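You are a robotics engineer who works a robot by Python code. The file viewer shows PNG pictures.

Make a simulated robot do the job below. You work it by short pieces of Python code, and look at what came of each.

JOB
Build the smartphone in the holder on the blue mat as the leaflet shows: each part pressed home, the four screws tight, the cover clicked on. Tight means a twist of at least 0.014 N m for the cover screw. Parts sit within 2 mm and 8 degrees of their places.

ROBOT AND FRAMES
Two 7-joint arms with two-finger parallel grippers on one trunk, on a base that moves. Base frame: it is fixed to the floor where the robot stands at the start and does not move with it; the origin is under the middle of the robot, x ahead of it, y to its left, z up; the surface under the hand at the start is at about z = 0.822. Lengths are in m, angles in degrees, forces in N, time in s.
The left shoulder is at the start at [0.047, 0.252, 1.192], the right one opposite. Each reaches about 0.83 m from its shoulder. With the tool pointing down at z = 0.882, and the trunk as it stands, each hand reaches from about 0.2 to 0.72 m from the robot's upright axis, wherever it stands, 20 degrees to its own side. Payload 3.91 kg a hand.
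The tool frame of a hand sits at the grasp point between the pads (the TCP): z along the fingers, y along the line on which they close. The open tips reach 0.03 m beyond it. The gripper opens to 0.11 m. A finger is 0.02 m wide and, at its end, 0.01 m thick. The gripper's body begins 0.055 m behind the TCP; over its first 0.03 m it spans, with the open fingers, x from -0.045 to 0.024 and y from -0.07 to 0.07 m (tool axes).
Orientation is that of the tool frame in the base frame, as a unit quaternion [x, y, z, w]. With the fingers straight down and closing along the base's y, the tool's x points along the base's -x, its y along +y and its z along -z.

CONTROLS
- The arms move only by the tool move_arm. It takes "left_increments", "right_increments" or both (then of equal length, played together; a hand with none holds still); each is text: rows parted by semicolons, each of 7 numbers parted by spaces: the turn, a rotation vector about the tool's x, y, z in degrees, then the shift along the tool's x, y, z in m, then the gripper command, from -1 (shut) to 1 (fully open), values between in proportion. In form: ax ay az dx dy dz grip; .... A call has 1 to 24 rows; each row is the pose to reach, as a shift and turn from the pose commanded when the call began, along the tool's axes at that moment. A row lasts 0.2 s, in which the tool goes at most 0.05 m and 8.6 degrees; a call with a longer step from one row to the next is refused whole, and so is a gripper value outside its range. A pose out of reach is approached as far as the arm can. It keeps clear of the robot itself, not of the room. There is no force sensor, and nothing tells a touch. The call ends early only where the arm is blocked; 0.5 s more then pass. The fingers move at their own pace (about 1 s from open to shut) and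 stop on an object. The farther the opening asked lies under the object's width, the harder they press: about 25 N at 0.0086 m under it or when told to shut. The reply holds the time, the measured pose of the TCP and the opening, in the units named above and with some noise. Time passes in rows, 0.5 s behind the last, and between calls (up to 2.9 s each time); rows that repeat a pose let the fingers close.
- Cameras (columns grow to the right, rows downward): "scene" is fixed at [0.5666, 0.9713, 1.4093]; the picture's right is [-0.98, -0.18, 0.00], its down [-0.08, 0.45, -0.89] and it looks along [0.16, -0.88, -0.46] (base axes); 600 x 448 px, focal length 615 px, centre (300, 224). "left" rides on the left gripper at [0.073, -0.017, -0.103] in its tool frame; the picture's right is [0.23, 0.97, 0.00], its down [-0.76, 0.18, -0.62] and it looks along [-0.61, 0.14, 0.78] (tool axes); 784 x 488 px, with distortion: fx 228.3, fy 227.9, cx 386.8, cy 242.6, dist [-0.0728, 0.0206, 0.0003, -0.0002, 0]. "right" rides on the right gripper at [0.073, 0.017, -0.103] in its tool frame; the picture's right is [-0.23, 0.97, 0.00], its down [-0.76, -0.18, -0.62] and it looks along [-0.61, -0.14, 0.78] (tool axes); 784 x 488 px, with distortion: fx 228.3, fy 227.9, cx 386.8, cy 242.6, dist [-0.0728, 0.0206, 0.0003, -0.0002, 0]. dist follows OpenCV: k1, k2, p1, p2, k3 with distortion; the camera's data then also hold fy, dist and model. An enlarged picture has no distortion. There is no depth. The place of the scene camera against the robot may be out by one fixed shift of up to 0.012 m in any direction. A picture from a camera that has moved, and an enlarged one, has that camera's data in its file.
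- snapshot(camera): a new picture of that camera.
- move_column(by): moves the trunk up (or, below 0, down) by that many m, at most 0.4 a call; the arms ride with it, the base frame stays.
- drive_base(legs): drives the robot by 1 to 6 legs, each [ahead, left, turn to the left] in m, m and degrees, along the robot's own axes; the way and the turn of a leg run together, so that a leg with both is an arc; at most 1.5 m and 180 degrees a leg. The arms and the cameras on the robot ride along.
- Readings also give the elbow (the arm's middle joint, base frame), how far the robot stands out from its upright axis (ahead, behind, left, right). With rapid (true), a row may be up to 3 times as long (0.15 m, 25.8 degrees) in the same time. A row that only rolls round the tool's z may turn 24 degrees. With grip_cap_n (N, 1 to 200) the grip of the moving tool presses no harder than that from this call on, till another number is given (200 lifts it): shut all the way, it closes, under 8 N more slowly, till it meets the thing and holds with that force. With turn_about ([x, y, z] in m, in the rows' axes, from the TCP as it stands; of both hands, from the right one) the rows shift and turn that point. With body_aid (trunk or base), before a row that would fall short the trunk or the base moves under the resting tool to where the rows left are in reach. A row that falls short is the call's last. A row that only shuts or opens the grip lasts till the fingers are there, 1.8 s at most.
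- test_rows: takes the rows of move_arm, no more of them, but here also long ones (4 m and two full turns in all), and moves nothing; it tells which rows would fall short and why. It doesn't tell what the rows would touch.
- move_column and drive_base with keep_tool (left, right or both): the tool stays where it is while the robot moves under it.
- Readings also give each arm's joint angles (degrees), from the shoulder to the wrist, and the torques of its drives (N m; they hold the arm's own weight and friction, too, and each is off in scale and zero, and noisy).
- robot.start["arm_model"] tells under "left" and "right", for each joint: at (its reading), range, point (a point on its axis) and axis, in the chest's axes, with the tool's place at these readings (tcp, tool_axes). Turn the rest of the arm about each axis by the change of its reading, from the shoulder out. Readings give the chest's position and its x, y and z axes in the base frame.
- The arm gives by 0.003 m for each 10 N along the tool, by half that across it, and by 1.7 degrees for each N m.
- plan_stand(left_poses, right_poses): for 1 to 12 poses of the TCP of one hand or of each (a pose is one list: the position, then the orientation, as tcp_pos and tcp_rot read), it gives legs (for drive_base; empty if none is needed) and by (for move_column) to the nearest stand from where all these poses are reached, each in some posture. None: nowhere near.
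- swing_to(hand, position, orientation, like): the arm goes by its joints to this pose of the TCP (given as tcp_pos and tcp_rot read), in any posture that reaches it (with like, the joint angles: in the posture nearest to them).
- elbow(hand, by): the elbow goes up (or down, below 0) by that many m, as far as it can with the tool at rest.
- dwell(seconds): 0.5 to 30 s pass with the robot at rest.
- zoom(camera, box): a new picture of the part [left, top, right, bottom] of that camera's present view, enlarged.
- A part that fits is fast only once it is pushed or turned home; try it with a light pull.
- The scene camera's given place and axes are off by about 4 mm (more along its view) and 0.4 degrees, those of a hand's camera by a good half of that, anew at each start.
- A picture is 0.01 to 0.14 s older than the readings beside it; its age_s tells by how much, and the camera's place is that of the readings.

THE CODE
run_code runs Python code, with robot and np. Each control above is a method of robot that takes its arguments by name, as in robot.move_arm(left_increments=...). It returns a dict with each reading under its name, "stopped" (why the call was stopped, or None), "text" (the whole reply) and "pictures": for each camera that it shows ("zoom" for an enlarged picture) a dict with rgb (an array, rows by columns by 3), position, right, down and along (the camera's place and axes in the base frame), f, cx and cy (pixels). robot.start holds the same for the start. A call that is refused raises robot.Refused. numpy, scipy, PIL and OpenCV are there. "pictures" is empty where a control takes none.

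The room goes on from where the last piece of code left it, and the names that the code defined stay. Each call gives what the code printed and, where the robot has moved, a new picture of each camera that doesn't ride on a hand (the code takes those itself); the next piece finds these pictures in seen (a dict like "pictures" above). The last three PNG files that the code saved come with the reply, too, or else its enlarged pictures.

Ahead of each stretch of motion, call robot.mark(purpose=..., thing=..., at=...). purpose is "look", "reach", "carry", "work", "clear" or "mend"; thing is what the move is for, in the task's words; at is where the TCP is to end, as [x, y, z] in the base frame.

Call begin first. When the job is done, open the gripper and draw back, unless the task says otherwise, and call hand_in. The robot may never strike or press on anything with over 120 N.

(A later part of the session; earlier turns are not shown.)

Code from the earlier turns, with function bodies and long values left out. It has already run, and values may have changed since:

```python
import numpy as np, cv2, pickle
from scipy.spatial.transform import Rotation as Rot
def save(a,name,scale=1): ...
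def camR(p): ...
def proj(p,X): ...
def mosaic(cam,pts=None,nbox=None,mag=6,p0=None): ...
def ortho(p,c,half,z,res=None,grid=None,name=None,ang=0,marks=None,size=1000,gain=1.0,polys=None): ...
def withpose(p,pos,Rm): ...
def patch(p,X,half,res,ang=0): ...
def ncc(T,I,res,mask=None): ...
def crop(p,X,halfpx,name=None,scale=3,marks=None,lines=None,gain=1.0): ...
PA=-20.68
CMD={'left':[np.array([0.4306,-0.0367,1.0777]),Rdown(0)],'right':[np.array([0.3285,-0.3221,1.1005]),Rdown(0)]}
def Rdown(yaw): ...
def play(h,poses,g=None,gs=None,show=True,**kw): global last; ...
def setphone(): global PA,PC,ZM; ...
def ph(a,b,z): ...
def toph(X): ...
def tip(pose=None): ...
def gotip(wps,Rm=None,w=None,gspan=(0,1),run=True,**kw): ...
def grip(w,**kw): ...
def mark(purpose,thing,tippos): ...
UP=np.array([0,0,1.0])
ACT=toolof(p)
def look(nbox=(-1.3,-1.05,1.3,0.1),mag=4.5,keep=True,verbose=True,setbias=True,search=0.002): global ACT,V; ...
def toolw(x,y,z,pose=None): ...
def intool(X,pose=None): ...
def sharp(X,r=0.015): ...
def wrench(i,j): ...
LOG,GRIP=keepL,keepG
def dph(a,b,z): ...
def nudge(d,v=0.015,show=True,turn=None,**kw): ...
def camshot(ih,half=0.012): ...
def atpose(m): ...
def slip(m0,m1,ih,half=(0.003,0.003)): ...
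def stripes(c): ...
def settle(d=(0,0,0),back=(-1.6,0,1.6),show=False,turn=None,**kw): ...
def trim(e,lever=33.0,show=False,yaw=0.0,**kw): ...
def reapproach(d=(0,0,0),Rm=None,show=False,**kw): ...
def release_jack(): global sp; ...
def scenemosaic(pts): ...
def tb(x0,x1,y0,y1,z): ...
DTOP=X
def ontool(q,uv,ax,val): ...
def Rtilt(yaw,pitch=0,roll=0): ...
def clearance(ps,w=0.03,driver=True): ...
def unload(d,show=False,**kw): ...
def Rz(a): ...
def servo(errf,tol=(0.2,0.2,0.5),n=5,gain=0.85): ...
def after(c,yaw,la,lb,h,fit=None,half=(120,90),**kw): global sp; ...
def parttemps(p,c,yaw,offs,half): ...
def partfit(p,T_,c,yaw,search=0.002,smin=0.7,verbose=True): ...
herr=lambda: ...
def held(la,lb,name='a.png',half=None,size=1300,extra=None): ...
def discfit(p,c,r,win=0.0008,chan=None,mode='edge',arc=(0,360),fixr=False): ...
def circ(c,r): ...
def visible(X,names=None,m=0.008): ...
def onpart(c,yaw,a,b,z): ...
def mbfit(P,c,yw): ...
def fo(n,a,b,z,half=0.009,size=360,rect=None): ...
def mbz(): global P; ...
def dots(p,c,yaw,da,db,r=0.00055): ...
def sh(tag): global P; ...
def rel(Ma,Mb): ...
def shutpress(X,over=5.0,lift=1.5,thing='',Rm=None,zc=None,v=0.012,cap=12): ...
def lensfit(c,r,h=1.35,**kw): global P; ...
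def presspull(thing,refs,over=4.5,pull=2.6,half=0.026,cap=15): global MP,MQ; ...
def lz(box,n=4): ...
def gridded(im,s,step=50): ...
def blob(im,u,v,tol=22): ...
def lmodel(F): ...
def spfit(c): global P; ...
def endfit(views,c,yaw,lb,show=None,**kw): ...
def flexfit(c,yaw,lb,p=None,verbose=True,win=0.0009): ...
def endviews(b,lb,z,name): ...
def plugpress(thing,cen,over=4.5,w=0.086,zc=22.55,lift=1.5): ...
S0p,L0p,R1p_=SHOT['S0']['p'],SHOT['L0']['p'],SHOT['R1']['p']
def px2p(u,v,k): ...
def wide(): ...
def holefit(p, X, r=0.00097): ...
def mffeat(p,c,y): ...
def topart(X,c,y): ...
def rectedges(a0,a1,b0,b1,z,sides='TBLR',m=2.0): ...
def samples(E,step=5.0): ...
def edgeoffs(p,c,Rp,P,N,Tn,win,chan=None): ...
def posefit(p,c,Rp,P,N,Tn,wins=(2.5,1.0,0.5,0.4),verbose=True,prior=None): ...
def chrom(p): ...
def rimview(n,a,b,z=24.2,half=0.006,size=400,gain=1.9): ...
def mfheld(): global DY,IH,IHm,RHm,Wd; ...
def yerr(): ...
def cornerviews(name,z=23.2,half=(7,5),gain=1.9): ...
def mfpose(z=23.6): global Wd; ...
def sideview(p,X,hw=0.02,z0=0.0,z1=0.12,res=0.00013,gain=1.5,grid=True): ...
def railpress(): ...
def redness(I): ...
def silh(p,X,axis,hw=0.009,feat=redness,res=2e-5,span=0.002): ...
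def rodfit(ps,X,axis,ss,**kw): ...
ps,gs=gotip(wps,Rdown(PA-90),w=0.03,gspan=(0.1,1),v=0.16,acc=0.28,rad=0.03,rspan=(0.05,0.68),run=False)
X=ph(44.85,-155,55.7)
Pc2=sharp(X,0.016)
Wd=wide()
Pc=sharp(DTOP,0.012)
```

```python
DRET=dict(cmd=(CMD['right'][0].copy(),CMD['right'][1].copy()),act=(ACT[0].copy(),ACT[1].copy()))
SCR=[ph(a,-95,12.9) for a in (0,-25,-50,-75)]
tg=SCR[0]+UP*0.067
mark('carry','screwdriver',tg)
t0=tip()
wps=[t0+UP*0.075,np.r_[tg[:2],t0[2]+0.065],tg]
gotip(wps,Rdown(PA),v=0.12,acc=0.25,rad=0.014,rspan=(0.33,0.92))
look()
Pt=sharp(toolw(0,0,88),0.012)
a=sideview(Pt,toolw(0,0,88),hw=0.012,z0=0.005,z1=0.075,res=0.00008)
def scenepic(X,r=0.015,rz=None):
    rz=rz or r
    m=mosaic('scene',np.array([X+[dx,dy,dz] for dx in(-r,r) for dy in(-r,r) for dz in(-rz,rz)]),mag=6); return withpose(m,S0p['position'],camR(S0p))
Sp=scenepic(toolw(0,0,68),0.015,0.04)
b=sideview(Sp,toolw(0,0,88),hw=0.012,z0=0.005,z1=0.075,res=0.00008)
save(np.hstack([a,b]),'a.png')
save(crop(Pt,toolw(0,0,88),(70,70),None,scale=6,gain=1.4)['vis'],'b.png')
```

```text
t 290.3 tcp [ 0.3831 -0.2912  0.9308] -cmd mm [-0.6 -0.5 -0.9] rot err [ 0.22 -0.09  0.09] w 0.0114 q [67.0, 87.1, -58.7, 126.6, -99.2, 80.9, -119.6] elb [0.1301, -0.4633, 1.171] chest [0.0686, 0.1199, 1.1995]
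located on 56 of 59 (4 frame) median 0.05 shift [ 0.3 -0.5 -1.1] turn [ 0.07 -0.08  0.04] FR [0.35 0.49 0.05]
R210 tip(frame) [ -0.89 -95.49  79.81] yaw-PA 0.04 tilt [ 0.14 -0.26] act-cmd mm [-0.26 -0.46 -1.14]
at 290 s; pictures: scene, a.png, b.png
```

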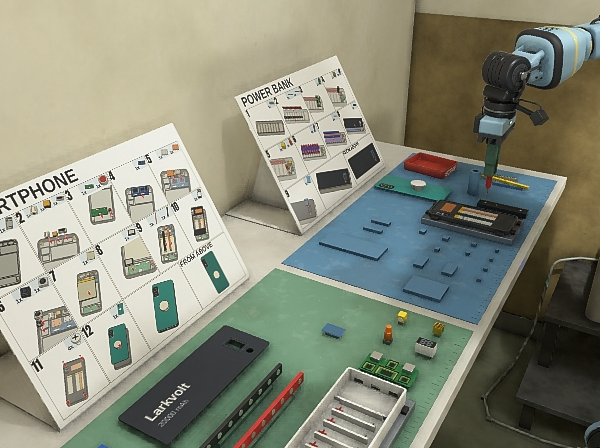

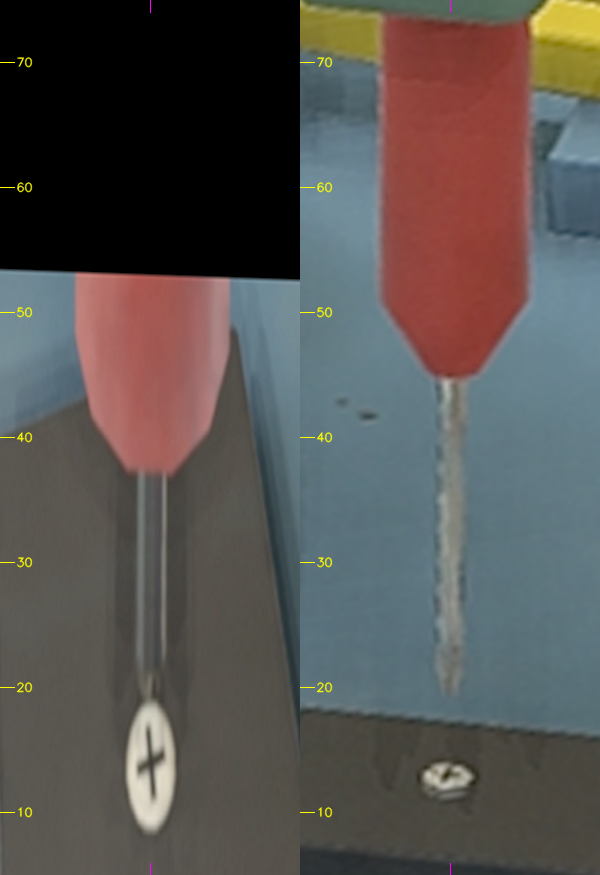

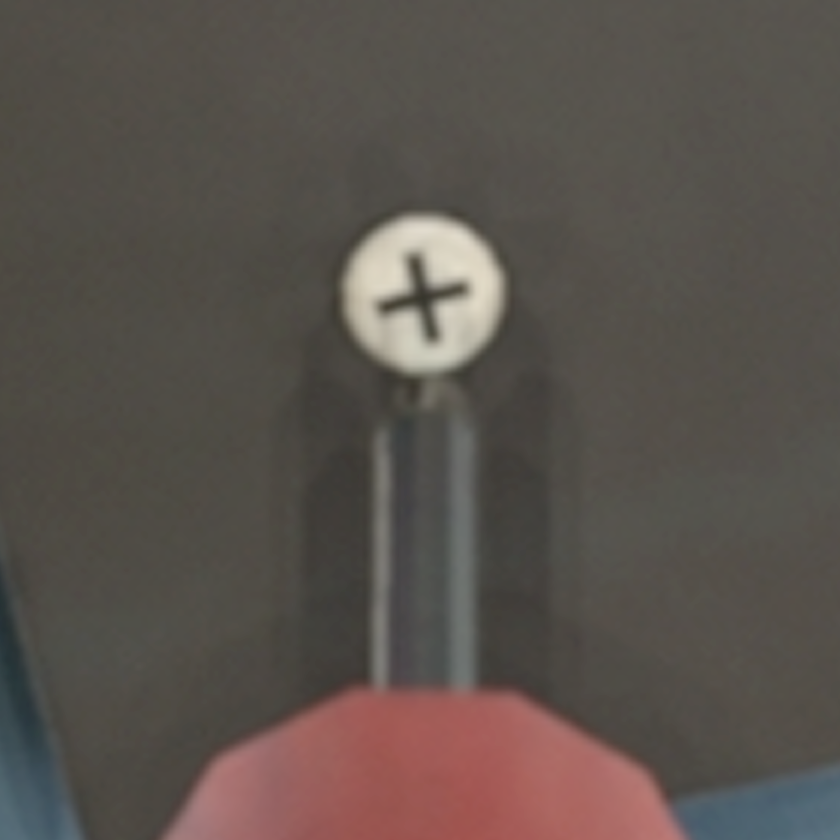

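```python
def crossfit(p,X,search=0.0012,angs=None,verbose=False):
    res=4e-5; I,_=patch(p,X,0.0015+search,res); I=I.astype(np.float32).mean(2); n=int(round(0.0015/res)); g=np.arange(-n,n+1)*res*1000
    A,B=np.meshgrid(-g,-g,indexing='ij'); best=None; mask=(np.hypot(A,B)<1.45).astype(np.float32)
    for an in (angs if angs is not None else np.arange(0,90,1.5)):
        t=np.radians(PA+an); u=A*np.cos(t)+B*np.sin(t); v=-A*np.sin(t)+B*np.cos(t)
        T=1-(((abs(u)<1.15)&(abs(v)<0.17))|((abs(v)<1.15)&(abs(u)<0.17))).astype(np.float32); T=cv2.GaussianBlur(T,(0,0),2.5)
        d,s=ncc(T,I,res,mask)
        if best is None or s>best[2]: best=(X+d,an,s)
    if verbose: print('cross at',toph(best[0]).round(2),'angle',best[1],'score %.2f'%best[2])
    return best
for i in range(4):
    Pq=sharp(SCR[i],0.006); SCR[i]=crossfit(Pq,SCR[i],verbose=True)[0]
# tip in the tool: the shaft's silhouette in both cameras
lum=lambda I: I.mean(-1)
def shaftprofile(p,s,hw=0.003):
    X=toolw(0,0,s); d=X-p['position']; ax=ACT[1][:,2]; r=np.cross(d,ax); r/=np.linalg.norm(r)
    us=np.arange(-hw,hw,2e-5); ts=np.linspace(-0.002,0.002,21)
    uv=proj(p,X+r*us[None,:,None]+ax*ts[:,None,None]).astype(np.float32)
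    return us,cv2.remap(p['rgb'].astype(np.float32),uv[...,0],uv[...,1],cv2.INTER_CUBIC).mean(0),ACT[1].T@r
import io
im=np.full((600,1200,3),255,np.uint8)
for k,p in enumerate((Pt,Sp)):
    for s,col in ((77,(255,0,0)),(81,(0,150,0)),(85,(0,0,255))):
        us,g,r=shaftprofile(p,s); pts=np.c_[k*600+300+us*1e5,590-g.mean(1)*3].astype(np.int32); cv2.polylines(im,[pts],False,col,1,cv2.LINE_AA)
    print('r in tool',r.round(2))
    for u in range(-3,4): cv2.line(im,(k*600+300+u*100,0),(k*600+300+u*100,600),(200,200,200),1)
save(im,'a.png')
save(sideview(Sp,toolw(0,0,90),hw=0.005,z0=0.010,z1=0.025,res=0.00002),'b.png')
```

```text
cross at [  0.13 -94.95  12.9 ] angle 0.0 score 0.97
cross at [-24.86 -94.93  12.9 ] angle 0.0 score 0.99
cross at [-49.89 -94.91  12.9 ] angle 0.0 score 0.99
cross at [-74.92 -94.92  12.9 ] angle 0.0 score 0.99
r in tool [-0.22  0.97  0.  ]
r in tool [-0.98  0.21  0.  ]
at 290 s; pictures: a.png, b.png
```

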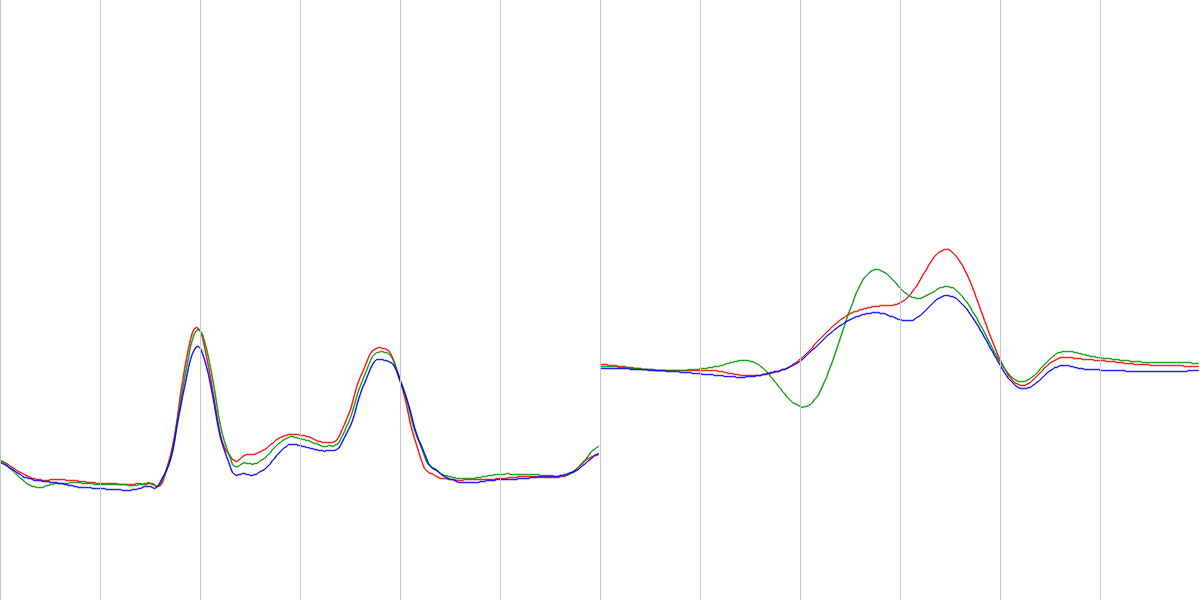

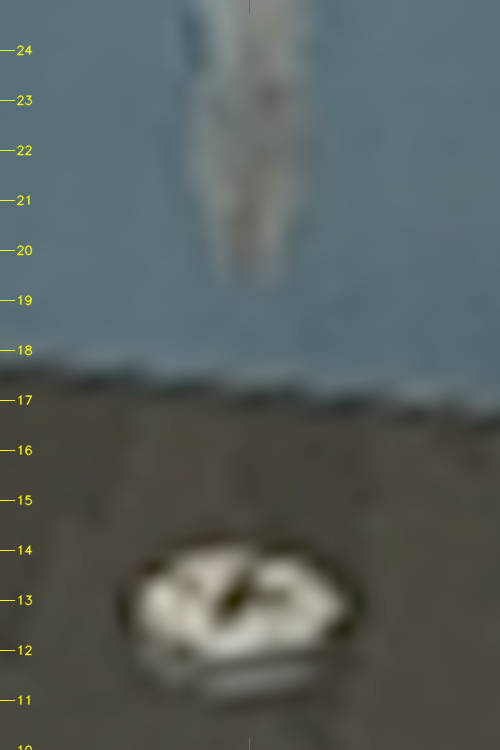

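```python
TIP=np.array([0,0,90.3])
def bit(): return toolw(*TIP)
def bitview(name,X=None,z0=-0.004,z1=0.011):
    X=bit() if X is None else X; z=X[2]-ZM
    Pt=sharp(X,0.01); Sp=scenepic(X,0.01,0.012)
    a=sideview(Sp,X,hw=0.006,z0=z+z0,z1=z+z1,res=(z1-z0)/720); b=crop(Pt,X,(45,45),None,scale=8,gain=1.4,marks=[X])['vis']
    save(np.hstack([a[:720],b[:a.shape[0]]]),name); return Pt,Sp
e=toph(SCR[0])-toph(bit()); print(e)
mark('reach','screw',SCR[0]+UP*0.0598)
i0=len(LOG)-1
nudge(dph(e[0]*0.7,e[1]*0.7,e[2]-1.0),v=0.012)
look(setbias=False); print('bit',toph(bit()).round(2),'wrench',wrench(i0,len(LOG)-1))
Pt,Sp=bitview('a.png',SCR[0])
```

```text
[ 0.382  -0.1776 -6.6133]
t 291.4 tcp [ 0.3826 -0.2913  0.9245] -cmd mm [-1.3 -0.4  0.4] rot err [ 0.22 -0.09 -0.02] w 0.0114 q [66.2, 86.8, -59.2, 126.3, -100.1, 80.1, -119.5] elb [0.1322, -0.4614, 1.1715] chest [0.0685, 0.12, 1.1995]
located on 55 of 58 (4 frame) median 0.05 shift [-0.5 -0.6 -0.9] turn [ 0.09 -0.03 -0.03] FR [0.36 0.49 0.07]
R211 tip(frame) [ -1.09 -95.55  73.28] yaw-PA 0.01 tilt [ 0.13 -0.23] act-cmd mm [-0.62 -0.25 -0.05]
bit [ -0.44 -94.85  12.98] wrench [ 0.8283 -0.3411 -4.8571]
at 291 s; pictures: scene, a.png
```

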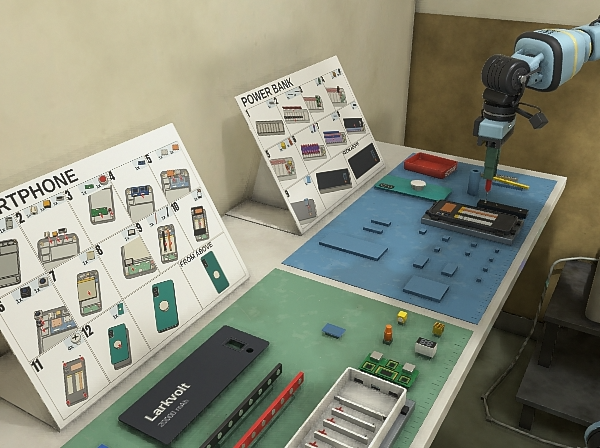

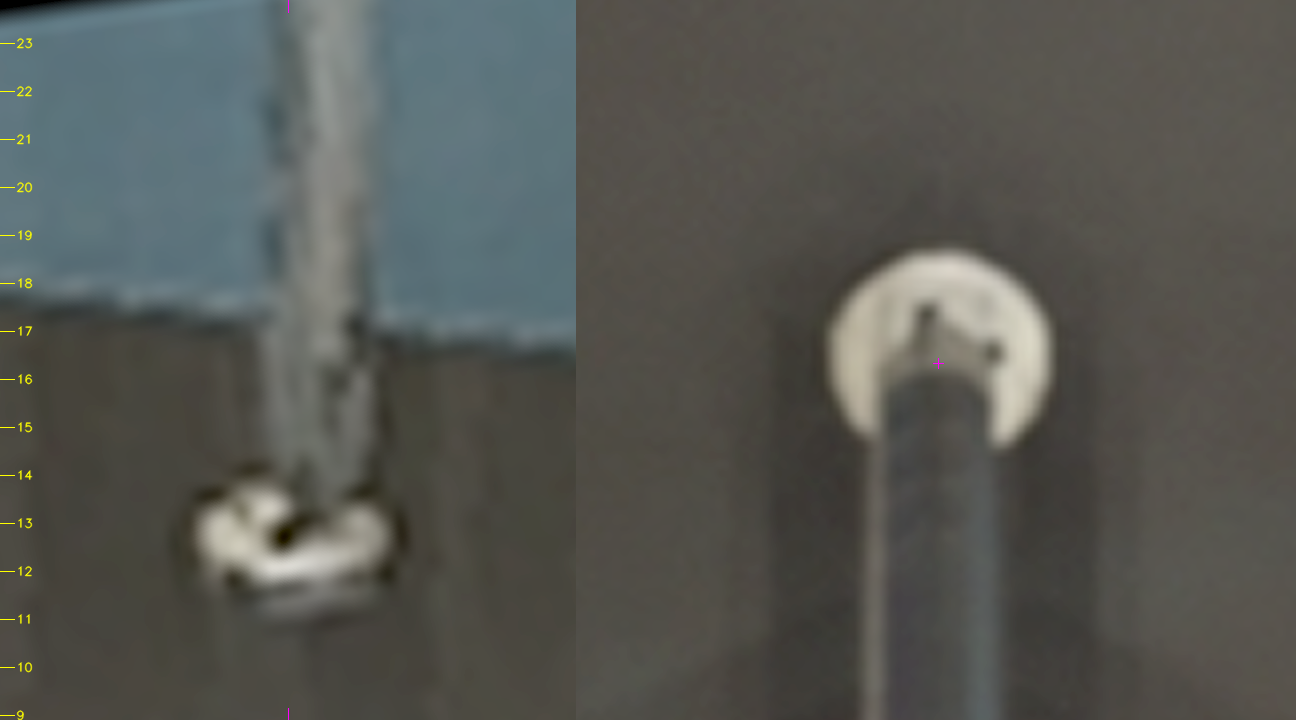

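```python
mark('carry','screw',SCR[0]+UP*0.068)
nudge(UP*0.009,v=0.02)
look(); print('bit',toph(bit()).round(2))
Pt,Sp=bitview('a.png',bit(),z0=-0.010,z1=0.005)
```

```text
t 292.6 tcp [ 0.3832 -0.2911  0.933 ] -cmd mm [-0.7 -0.2 -0.1] rot err [ 0.22 -0.09 -0.02] w 0.0114 q [66.9, 87.2, -58.4, 126.7, -99.1, 81.1, -119.6] elb [0.1323, -0.46, 1.1754] chest [0.0686, 0.1199, 1.1995]
located on 56 of 59 (4 frame) median 0.05 shift [ 0.   0.  -1.5] turn [-0.03  0.   -0.08] FR [0.34 0.48 0.06]
R212 tip(frame) [ -0.87 -95.4   81.59] yaw-PA 0.03 tilt [ 0.11 -0.3 ] act-cmd mm [-0.43 -0.18 -0.75]
bit [ -0.18 -94.7   21.29]
at 293 s; pictures: scene, a.png
```

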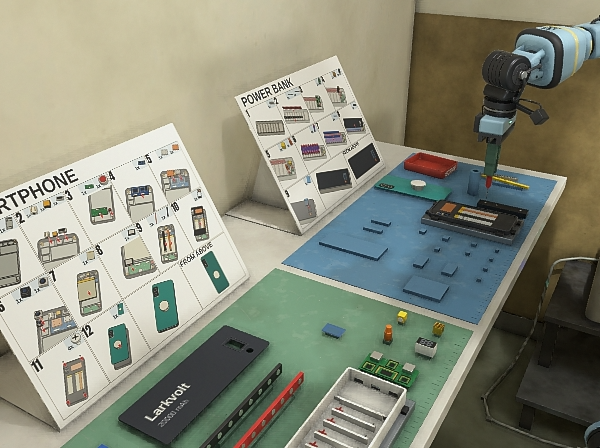

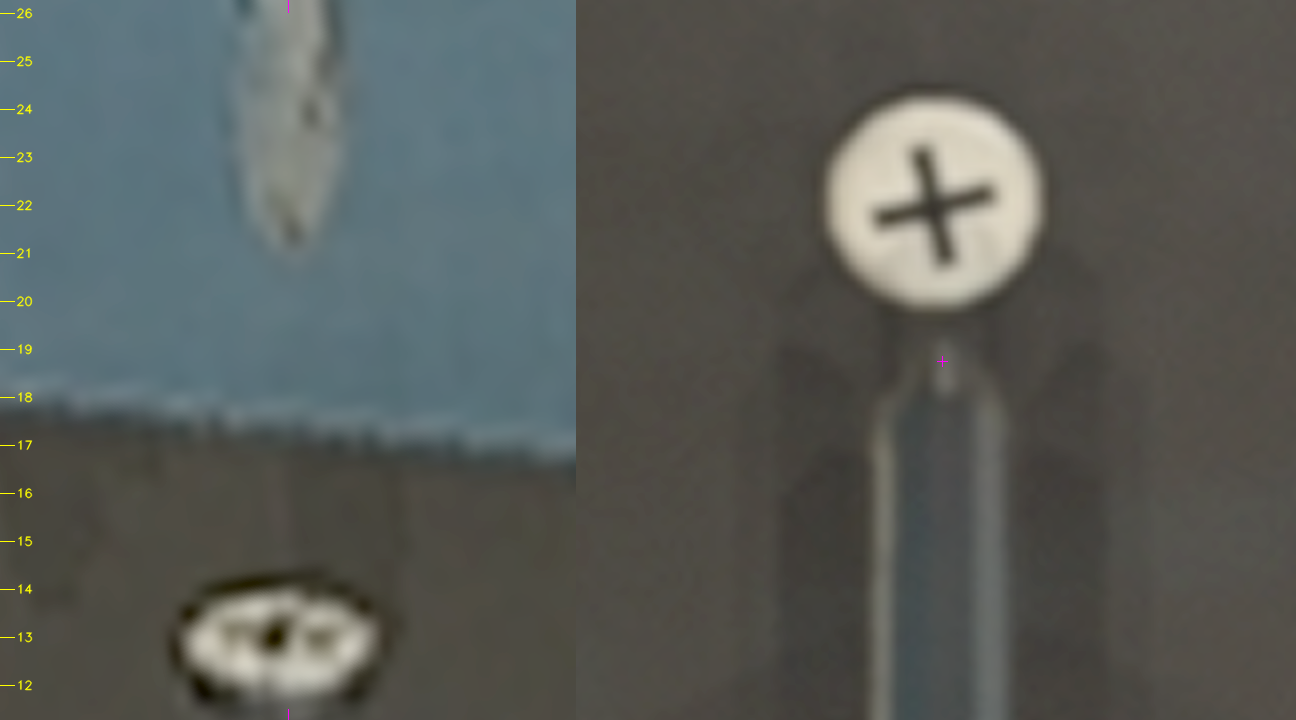

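```python
r_=crossfit(Pt,SCR[0],verbose=True)
mark('reach','screw',SCR[0]+UP*0.0603)
e=toph(SCR[0])-toph(bit()); print(e)
nudge(dph(e[0]+0.35,e[1]*0.5,e[2]+0.7),v=0.012)
look(); print('bit',toph(bit()).round(2))
Pt,Sp=bitview('a.png',SCR[0])
```

```text
cross at [  0.16 -94.9   12.9 ] angle 0.0 score 0.99
[ 0.3071 -0.2472 -8.3874]
t 293.9 tcp [ 0.3845 -0.2924  0.9248] -cmd mm [ 0.1 -1.1 -0.6] rot err [ 0.22 -0.09 -0.02] w 0.0114 q [66.1, 86.7, -58.9, 126.1, -100.0, 80.2, -119.7] elb [0.1336, -0.4611, 1.1701] chest [0.0685, 0.1199, 1.1995]
located on 56 of 58 (4 frame) median 0.05 shift [ 0.2 -0.5 -0. ] turn [ 0.12  0.01 -0.15] FR [0.34 0.48 0.08]
R213 tip(frame) [ -0.21 -95.98  73.27] yaw-PA 0.02 tilt [ 0.11 -0.21] act-cmd mm [-0.52 -0.61 -1.38]
bit [  0.42 -95.31  12.97]
at 294 s; pictures: scene, a.png
```

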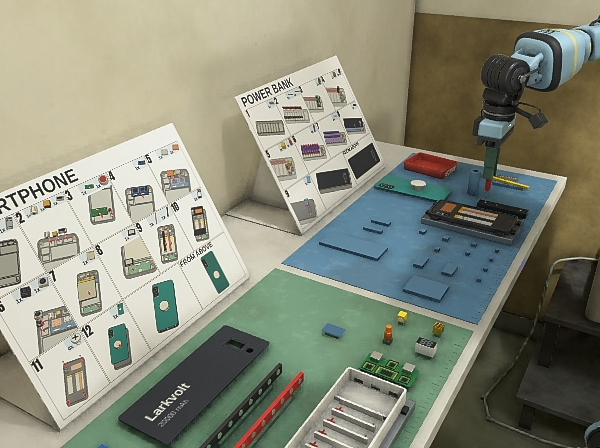

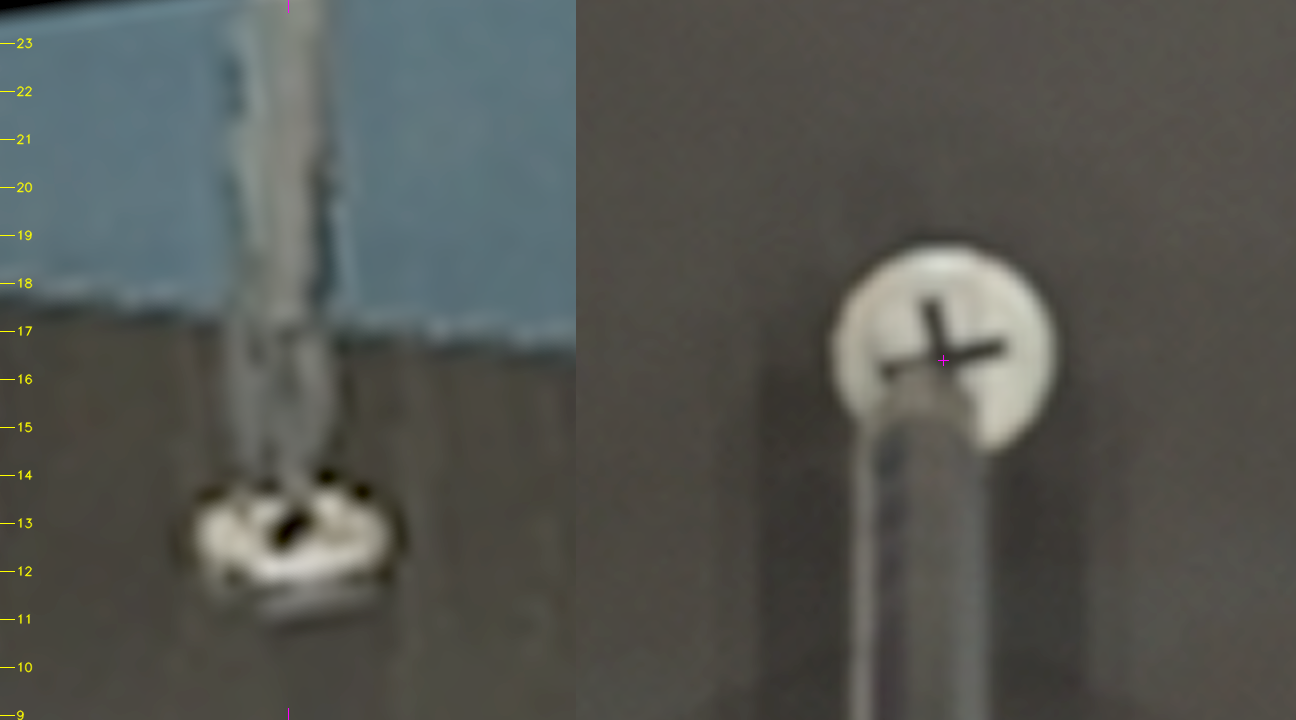

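```python
mark('work','screw',SCR[0]+UP*0.0603)
i0=len(LOG)-1
nudge(dph(-0.2,0.45,-1.3),v=0.008)
look(setbias=False); print('bit',toph(bit()).round(2),'wrench',wrench(i0,len(LOG)-1))
Pt,Sp=bitview('a.png',SCR[0])
```

```text
t 294.4 tcp [ 0.3844 -0.2919  0.9248] -cmd mm [-0.  -1.1  0.7] rot err [ 0.09 -0.19 -0.02] w 0.0114 q [66.1, 86.7, -58.9, 126.3, -100.3, 80.3, -119.4] elb [0.1325, -0.463, 1.171] chest [0.0684, 0.1199, 1.1995]
located on 55 of 58 (4 frame) median 0.05 shift [-0.9  0.3  0.3] turn [-0.03 -0.04 -0.06] FR [0.35 0.48 0.09]
R214 tip(frame) [ -0.4  -95.53  73.27] yaw-PA 0.00 tilt [-0.05 -0.3 ] act-cmd mm [-0.53 -0.54 -0.08]
bit [  0.42 -94.99  12.97] wrench [-1.0256  0.63   -2.6083]
at 294 s; pictures: scene, a.png
```

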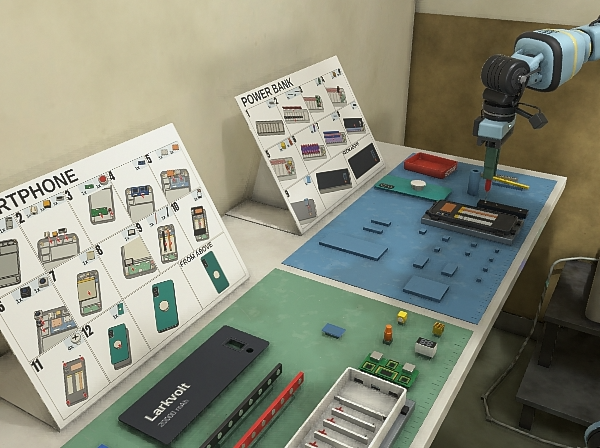

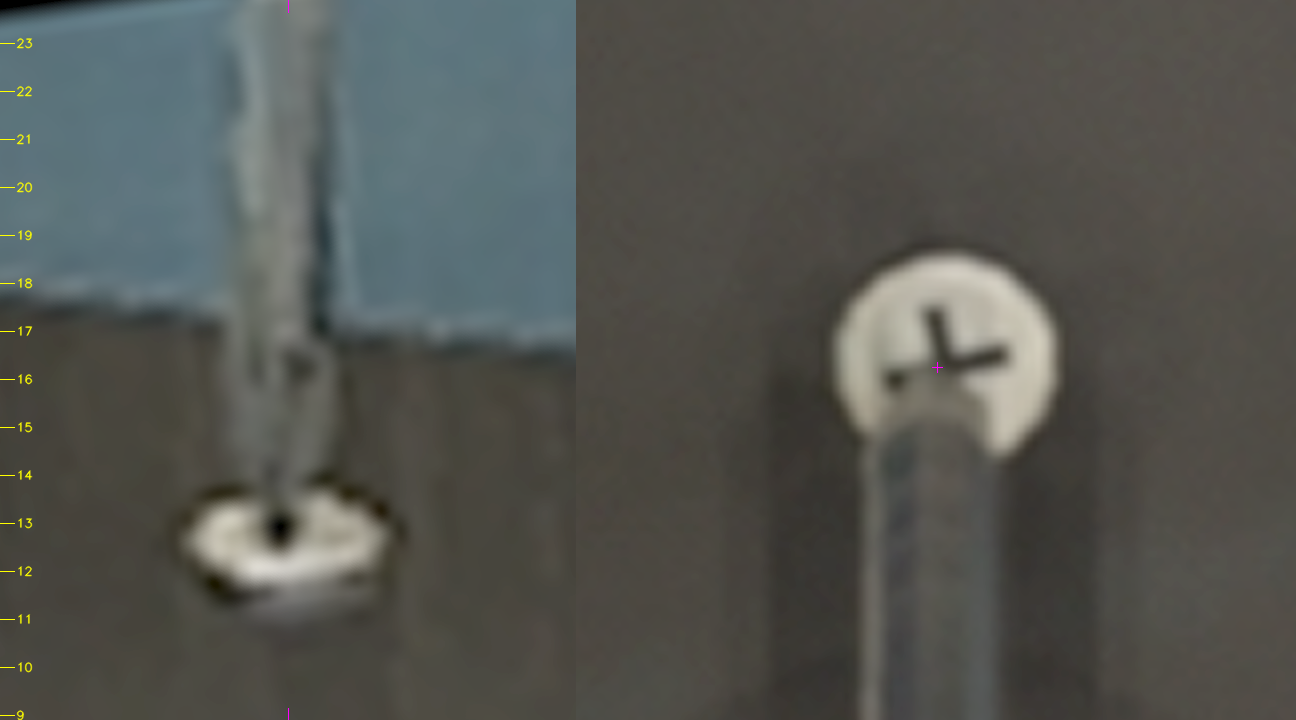

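```python
def roll(deg,dz=0.0,step=15,show=True,**kw):
    "turns the tool clockwise (seen from above) about its own axis, sinking dz mm"
    p,Rm=CMD['right']; n=max(1,int(np.ceil(abs(deg)/step)))
    ps=[(p-UP*dz/1000*k/n,Rm@Rot.from_euler('z',deg*k/n,degrees=True).as_matrix()) for k in range(1,n+1)]
    return play('right',ps,show=show,**kw)
i0=len(LOG)-1
roll(50)
look(setbias=False); print('bit',toph(bit()).round(2),'wrench',wrench(i0,len(LOG)-1))
Pt,Sp=bitview('a.png',SCR[0])
save(ortho(Pt,SCR[0],0.003,SCR[0][2],size=500,ang=PA,gain=1.3,grid=0.001),'b.png')
```

```text
t 295.6 tcp [ 0.3841 -0.2905  0.9245] -cmd mm [-0.3  0.3  0.4] rot err [-0.06 -0.17 -0.44] w 0.0114 q [64.2, 86.5, -57.0, 126.3, -100.4, 80.5, -69.1] elb [0.1339, -0.4611, 1.1716] chest [0.0684, 0.1201, 1.1995]
located on 46 of 47 (2 frame) median 0.06 shift [ 0.3 -0.6 -0.6] turn [ 0.02 -0.13  0.09] FR [ 0.3   0.42 -0.11]
R215 tip(frame) [  0.36 -94.83  73.22] yaw-PA -50.11 tilt [-0.15 -0.32] act-cmd mm [ 0.05 -0.03 -0.13]
bit [  0.86 -94.44  12.92] wrench [ 0.3722 -1.1175 -1.264 ]
at 296 s; pictures: scene, a.png, b.png
```

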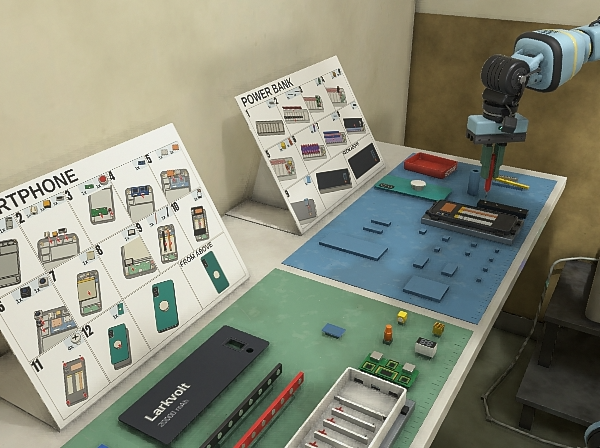

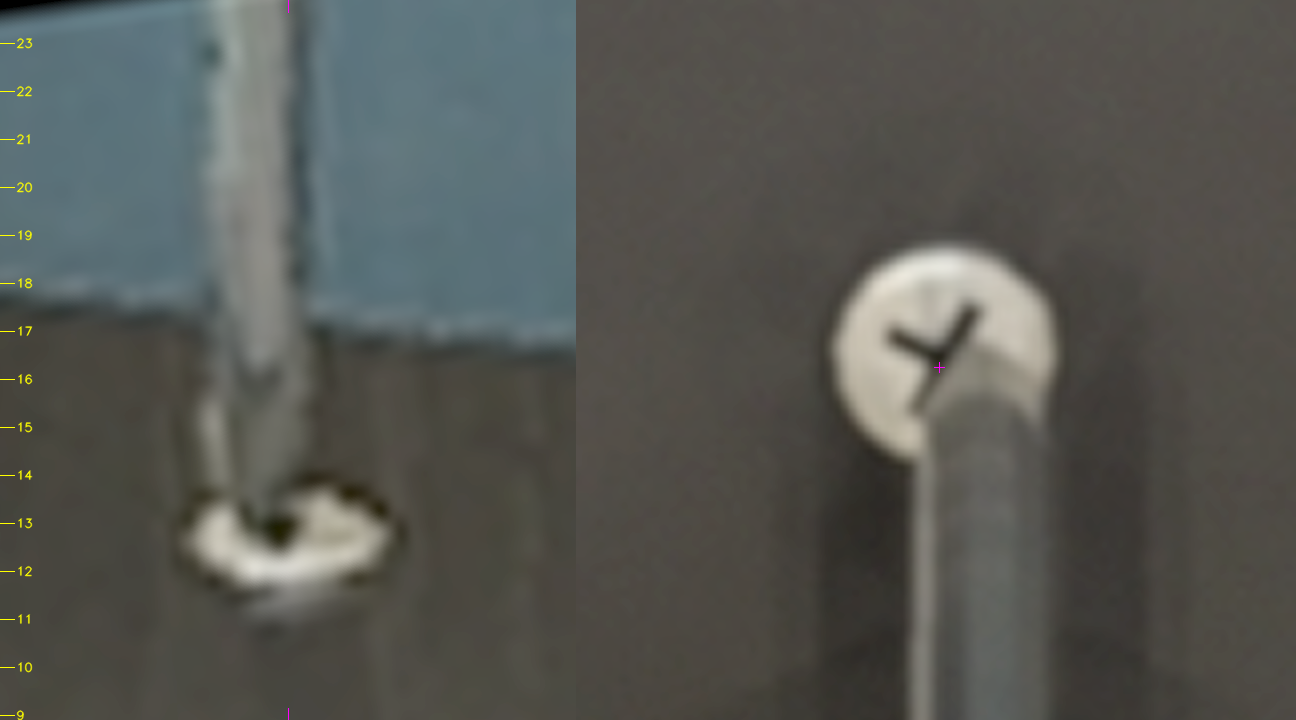

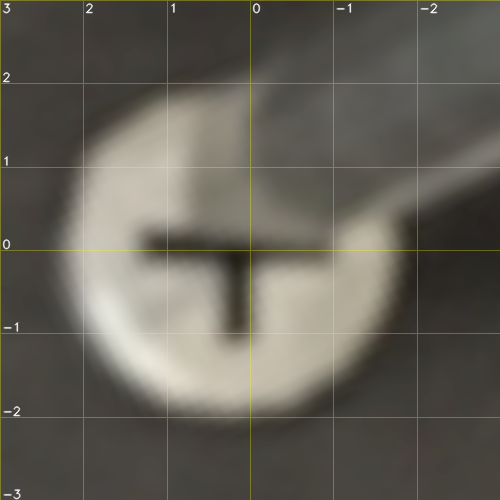

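```python
p,Rm=CMD['right']; d=dph(-0.35,-0.2,0)
ps=[(p+UP*0.0022*min(1,k/1.5)+d*k/4,Rm@Rot.from_euler('z',-50*max(0,k-1)/3,degrees=True).as_matrix()) for k in range(1,5)]
play('right',ps)
look(setbias=False); print('bit',toph(bit()).round(2))
Pt,Sp=bitview('a.png',SCR[0])
```

```text
t 296.9 tcp [ 0.3828 -0.2918  0.9248] -cmd mm [-1.2 -1.  -1.5] rot err [ 0.11 -0.07 -0.13] w 0.0114 q [63.2, 86.6, -55.8, 126.3, -100.0, 80.6, -119.5] elb [0.1341, -0.4588, 1.169] chest [0.0685, 0.1199, 1.1995]
located on 58 of 60 (4 frame) median 0.05 shift [ 0.  -0.3 -0.3] turn [ 0.06  0.06 -0.  ] FR [ 0.31  0.48 -0.03]
R216 tip(frame) [ -1.12 -95.46  74.12] yaw-PA -0.11 tilt [ 0.09 -0.11] act-cmd mm [-0.9  -0.15 -1.42]
bit [ -0.78 -94.85  13.82]
at 297 s; pictures: scene, a.png
```

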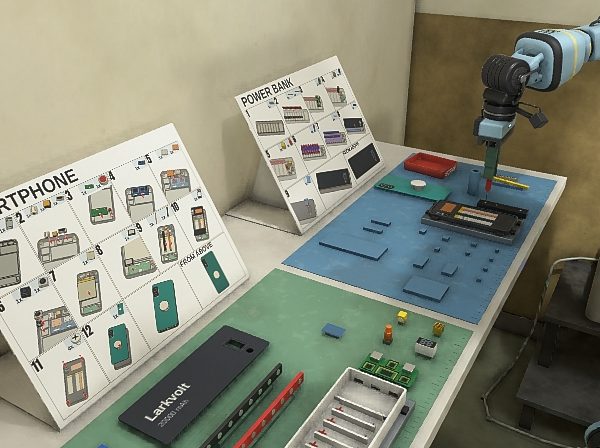

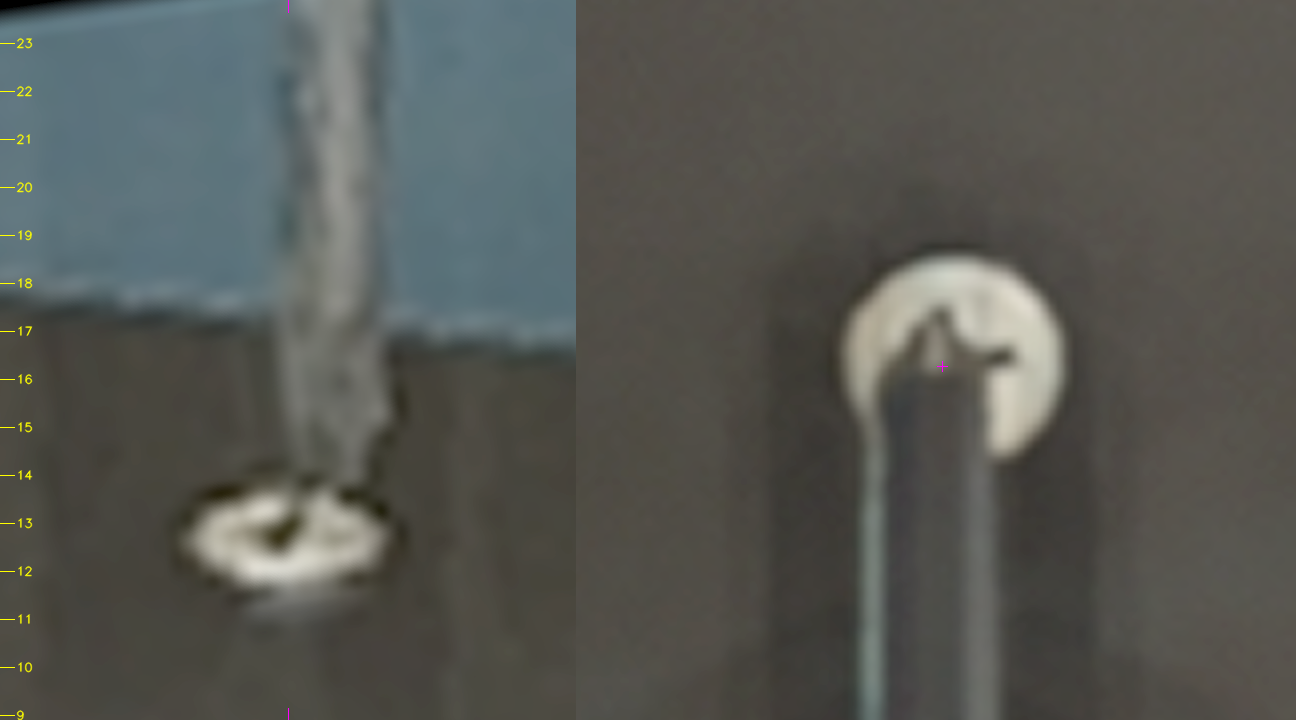

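```python
SCR[0]=ph(0.16,-94.8,12.9)
nudge(dph(0.75,0.0,-0.3),v=0.008)
look(setbias=False); print('bit',toph(bit()).round(2))
Pt,Sp=bitview('a.png',SCR[0])
```

```text
t 297.5 tcp [ 0.3843 -0.2913  0.9256] -cmd mm [-0.4 -0.2 -0.4] rot err [ 0.15  0.15 -0.13] w 0.0114 q [63.2, 86.4, -55.7, 126.1, -100.0, 80.8, -119.5] elb [0.131, -0.462, 1.1676] chest [0.0686, 0.1199, 1.1994]
located on 55 of 59 (4 frame) median 0.05 shift [-0.1 -1.3  0.8] turn [ 0.07  0.03 -0.06] FR [0.33 0.48 0.03]
R217 tip(frame) [ -0.19 -94.96  73.99] yaw-PA -0.03 tilt [ 0.11 -0.08] act-cmd mm [-0.44  0.21 -1.26]
bit [  0.22 -94.34  13.69]
at 298 s; pictures: scene, a.png
```

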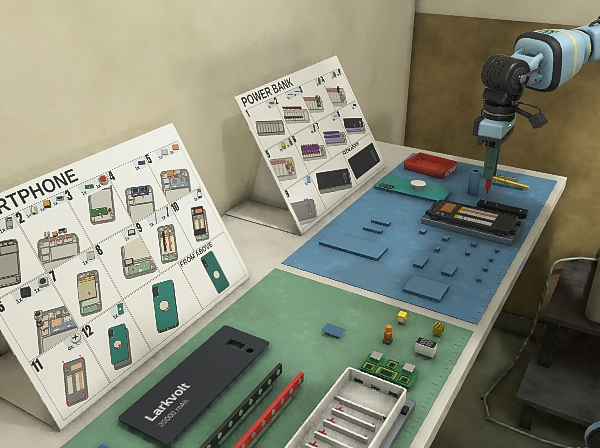

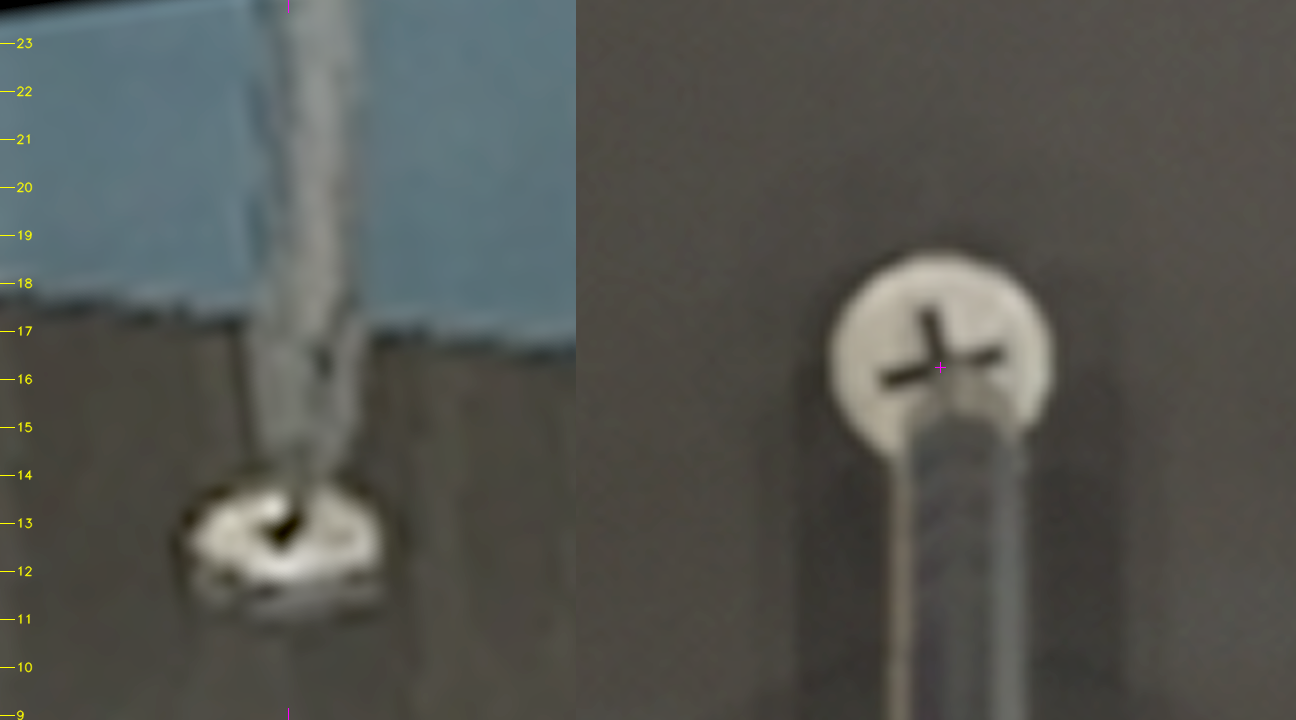

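```python
i0=len(LOG)-1
p,Rm=CMD['right']; d=dph(0,-0.45,0)
play('right',[(p+d-UP*z/1000,Rm) for z in (0.3,1.0,2.5,4.2)])
look(setbias=False); print('bit',toph(bit()).round(2),'wrench',wrench(i0,len(LOG)-1))
Pt,Sp=bitview('a.png',SCR[0])
```

```text
t 298.5 tcp [ 0.383  -0.2903  0.9241] -cmd mm [-1.6  1.2  2.3] rot err [ 0.22 -0.09 -0.13] w 0.0114 q [63.0, 86.6, -55.8, 126.0, -100.2, 80.3, -119.7] elb [0.1323, -0.4588, 1.1694] chest [0.0681, 0.1203, 1.1996]
located on 54 of 58 (4 frame) median 0.04 shift [-0.7 -0.4  0.3] turn [ 0.15 -0.02  0.04] FR [0.33 0.48 0.06]
R218 tip(frame) [  0.02 -96.11  73.25] yaw-PA -0.05 tilt [ 0.07 -0.3 ] act-cmd mm [-0.55 -0.52  2.21]
bit [  0.72 -95.44  12.95] wrench [ 0.7593  0.3156 -9.0991]
at 299 s; pictures: scene, a.png
```

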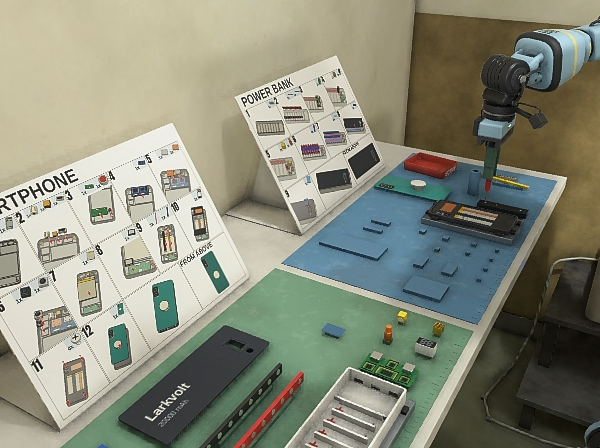

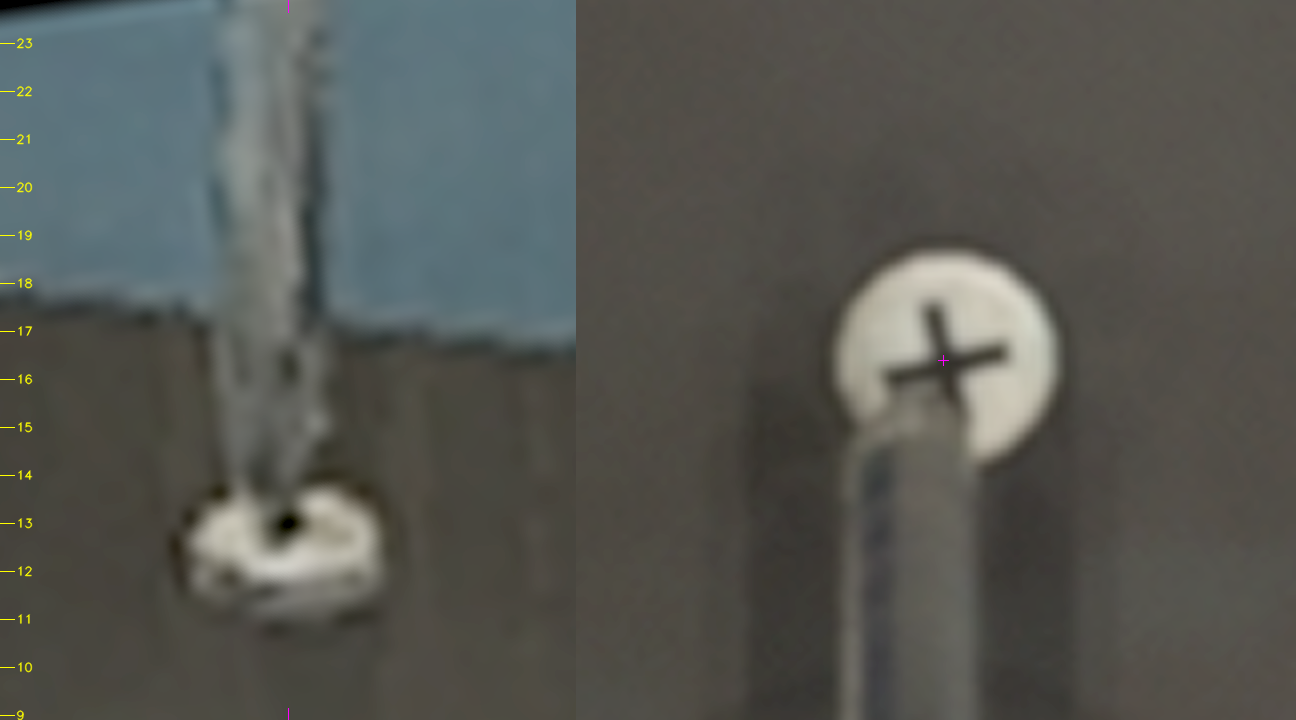

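```python
i0=len(LOG)-1
p,Rm=CMD['right']; d=dph(-0.55,0.55,0)
play('right',[(p+d*min(1,k/2),Rm@Rot.from_euler('z',an,degrees=True).as_matrix()) for k,an in ((1,-5),(2,-15),(3,-20))])
look(setbias=False); print('bit',toph(bit()).round(2),'wrench',wrench(i0,len(LOG)-1))
Pt,Sp=bitview('a.png',SCR[0])
save(ortho(Pt,SCR[0],0.003,SCR[0][2],size=500,ang=PA,gain=1.3,grid=0.001),'b.png')
```

```text
t 299.7 tcp [ 0.3849 -0.2913  0.9254] -cmd mm [ 0.7 -0.5  3.6] rot err [-0.19  0.06  0.03] w 0.0114 q [62.7, 86.2, -55.3, 126.1, -100.5, 80.9, -139.6] elb [0.1324, -0.4632, 1.1675] chest [0.0683, 0.1204, 1.1995]
located on 43 of 46 (4 frame) median 0.05 shift [-0.4  0.2  0.4] turn [ 0.07 -0.01 -0.02] FR [0.36 0.46 0.08]
R219 tip(frame) [  0.08 -95.44  73.25] yaw-PA 20.02 tilt [-0.18 -0.25] act-cmd mm [ 0.15 -0.54  2.2 ]
bit [  0.9  -95.06  12.95] wrench [-1.493  -0.2666  1.5123]
at 300 s; pictures: scene, a.png, b.png
```

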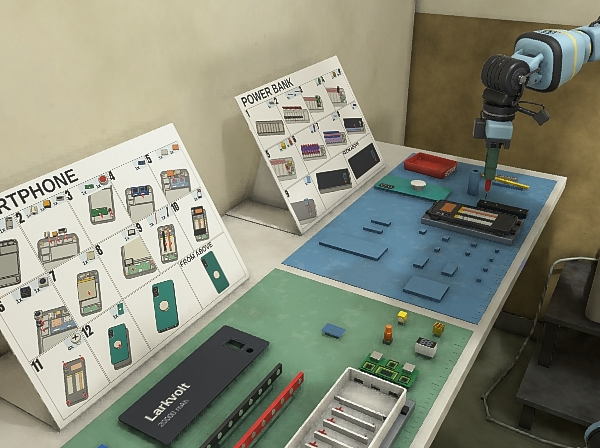

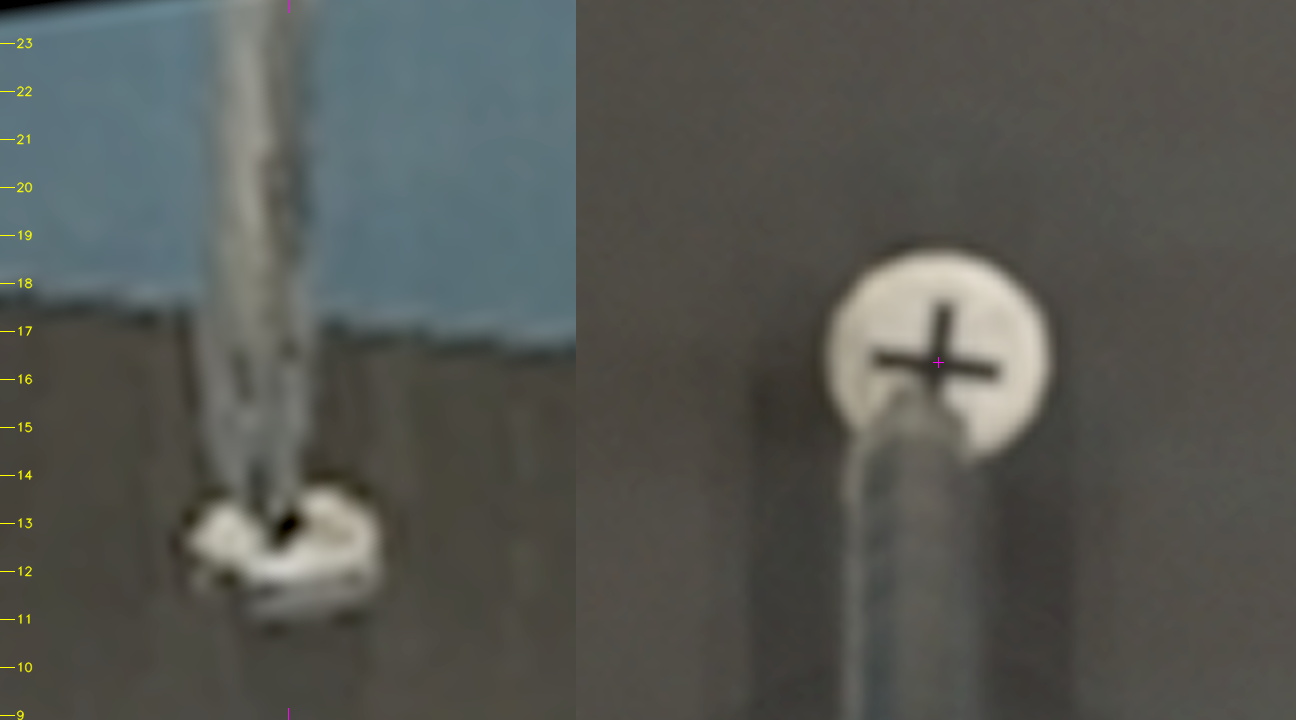

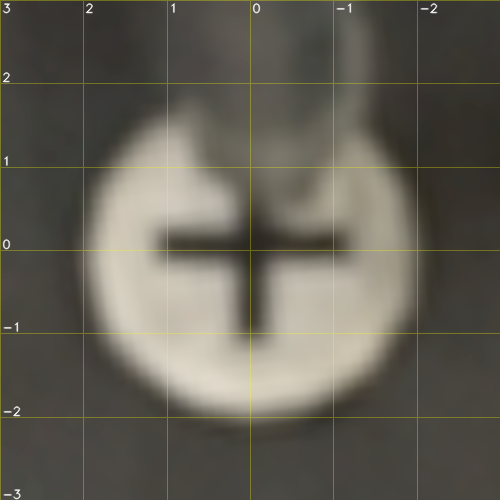

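```python
i0=len(LOG)-1
p,Rm=CMD['right']; d=dph(-0.9,0.1,0)
play('right',[(p+d*min(1,k/2),Rm@Rot.from_euler('z',an,degrees=True).as_matrix()) for k,an in ((1,7),(2,15),(3,22))])
look(setbias=False); print('bit',toph(bit()).round(2),'wrench',wrench(i0,len(LOG)-1))
Pt,Sp=bitview('a.png',SCR[0])
save(ortho(Pt,SCR[0],0.003,SCR[0][2],size=500,ang=PA,gain=1.3,grid=0.001),'b.png')
```

```text
t 300.8 tcp [ 0.3832 -0.2894  0.9249] -cmd mm [-0.2  1.   3.1] rot err [-0.14 -0.14  0.11] w 0.0114 q [61.8, 86.5, -54.5, 126.3, -100.4, 80.6, -117.6] elb [0.1308, -0.4617, 1.1697] chest [0.0681, 0.1202, 1.1995]
located on 54 of 57 (4 frame) median 0.04 shift [ 0.1 -0.5 -0.8] turn [ 0.13  0.03 -0.09] FR [0.34 0.47 0.09]
R220 tip(frame) [ -1.11 -95.31  73.25] yaw-PA -1.78 tilt [-0.1  -0.27] act-cmd mm [-0.13 -0.44  2.21]
bit [ -0.33 -94.84  12.95] wrench [-1.0311  0.2488  0.2632]
at 301 s; pictures: scene, a.png, b.png
```

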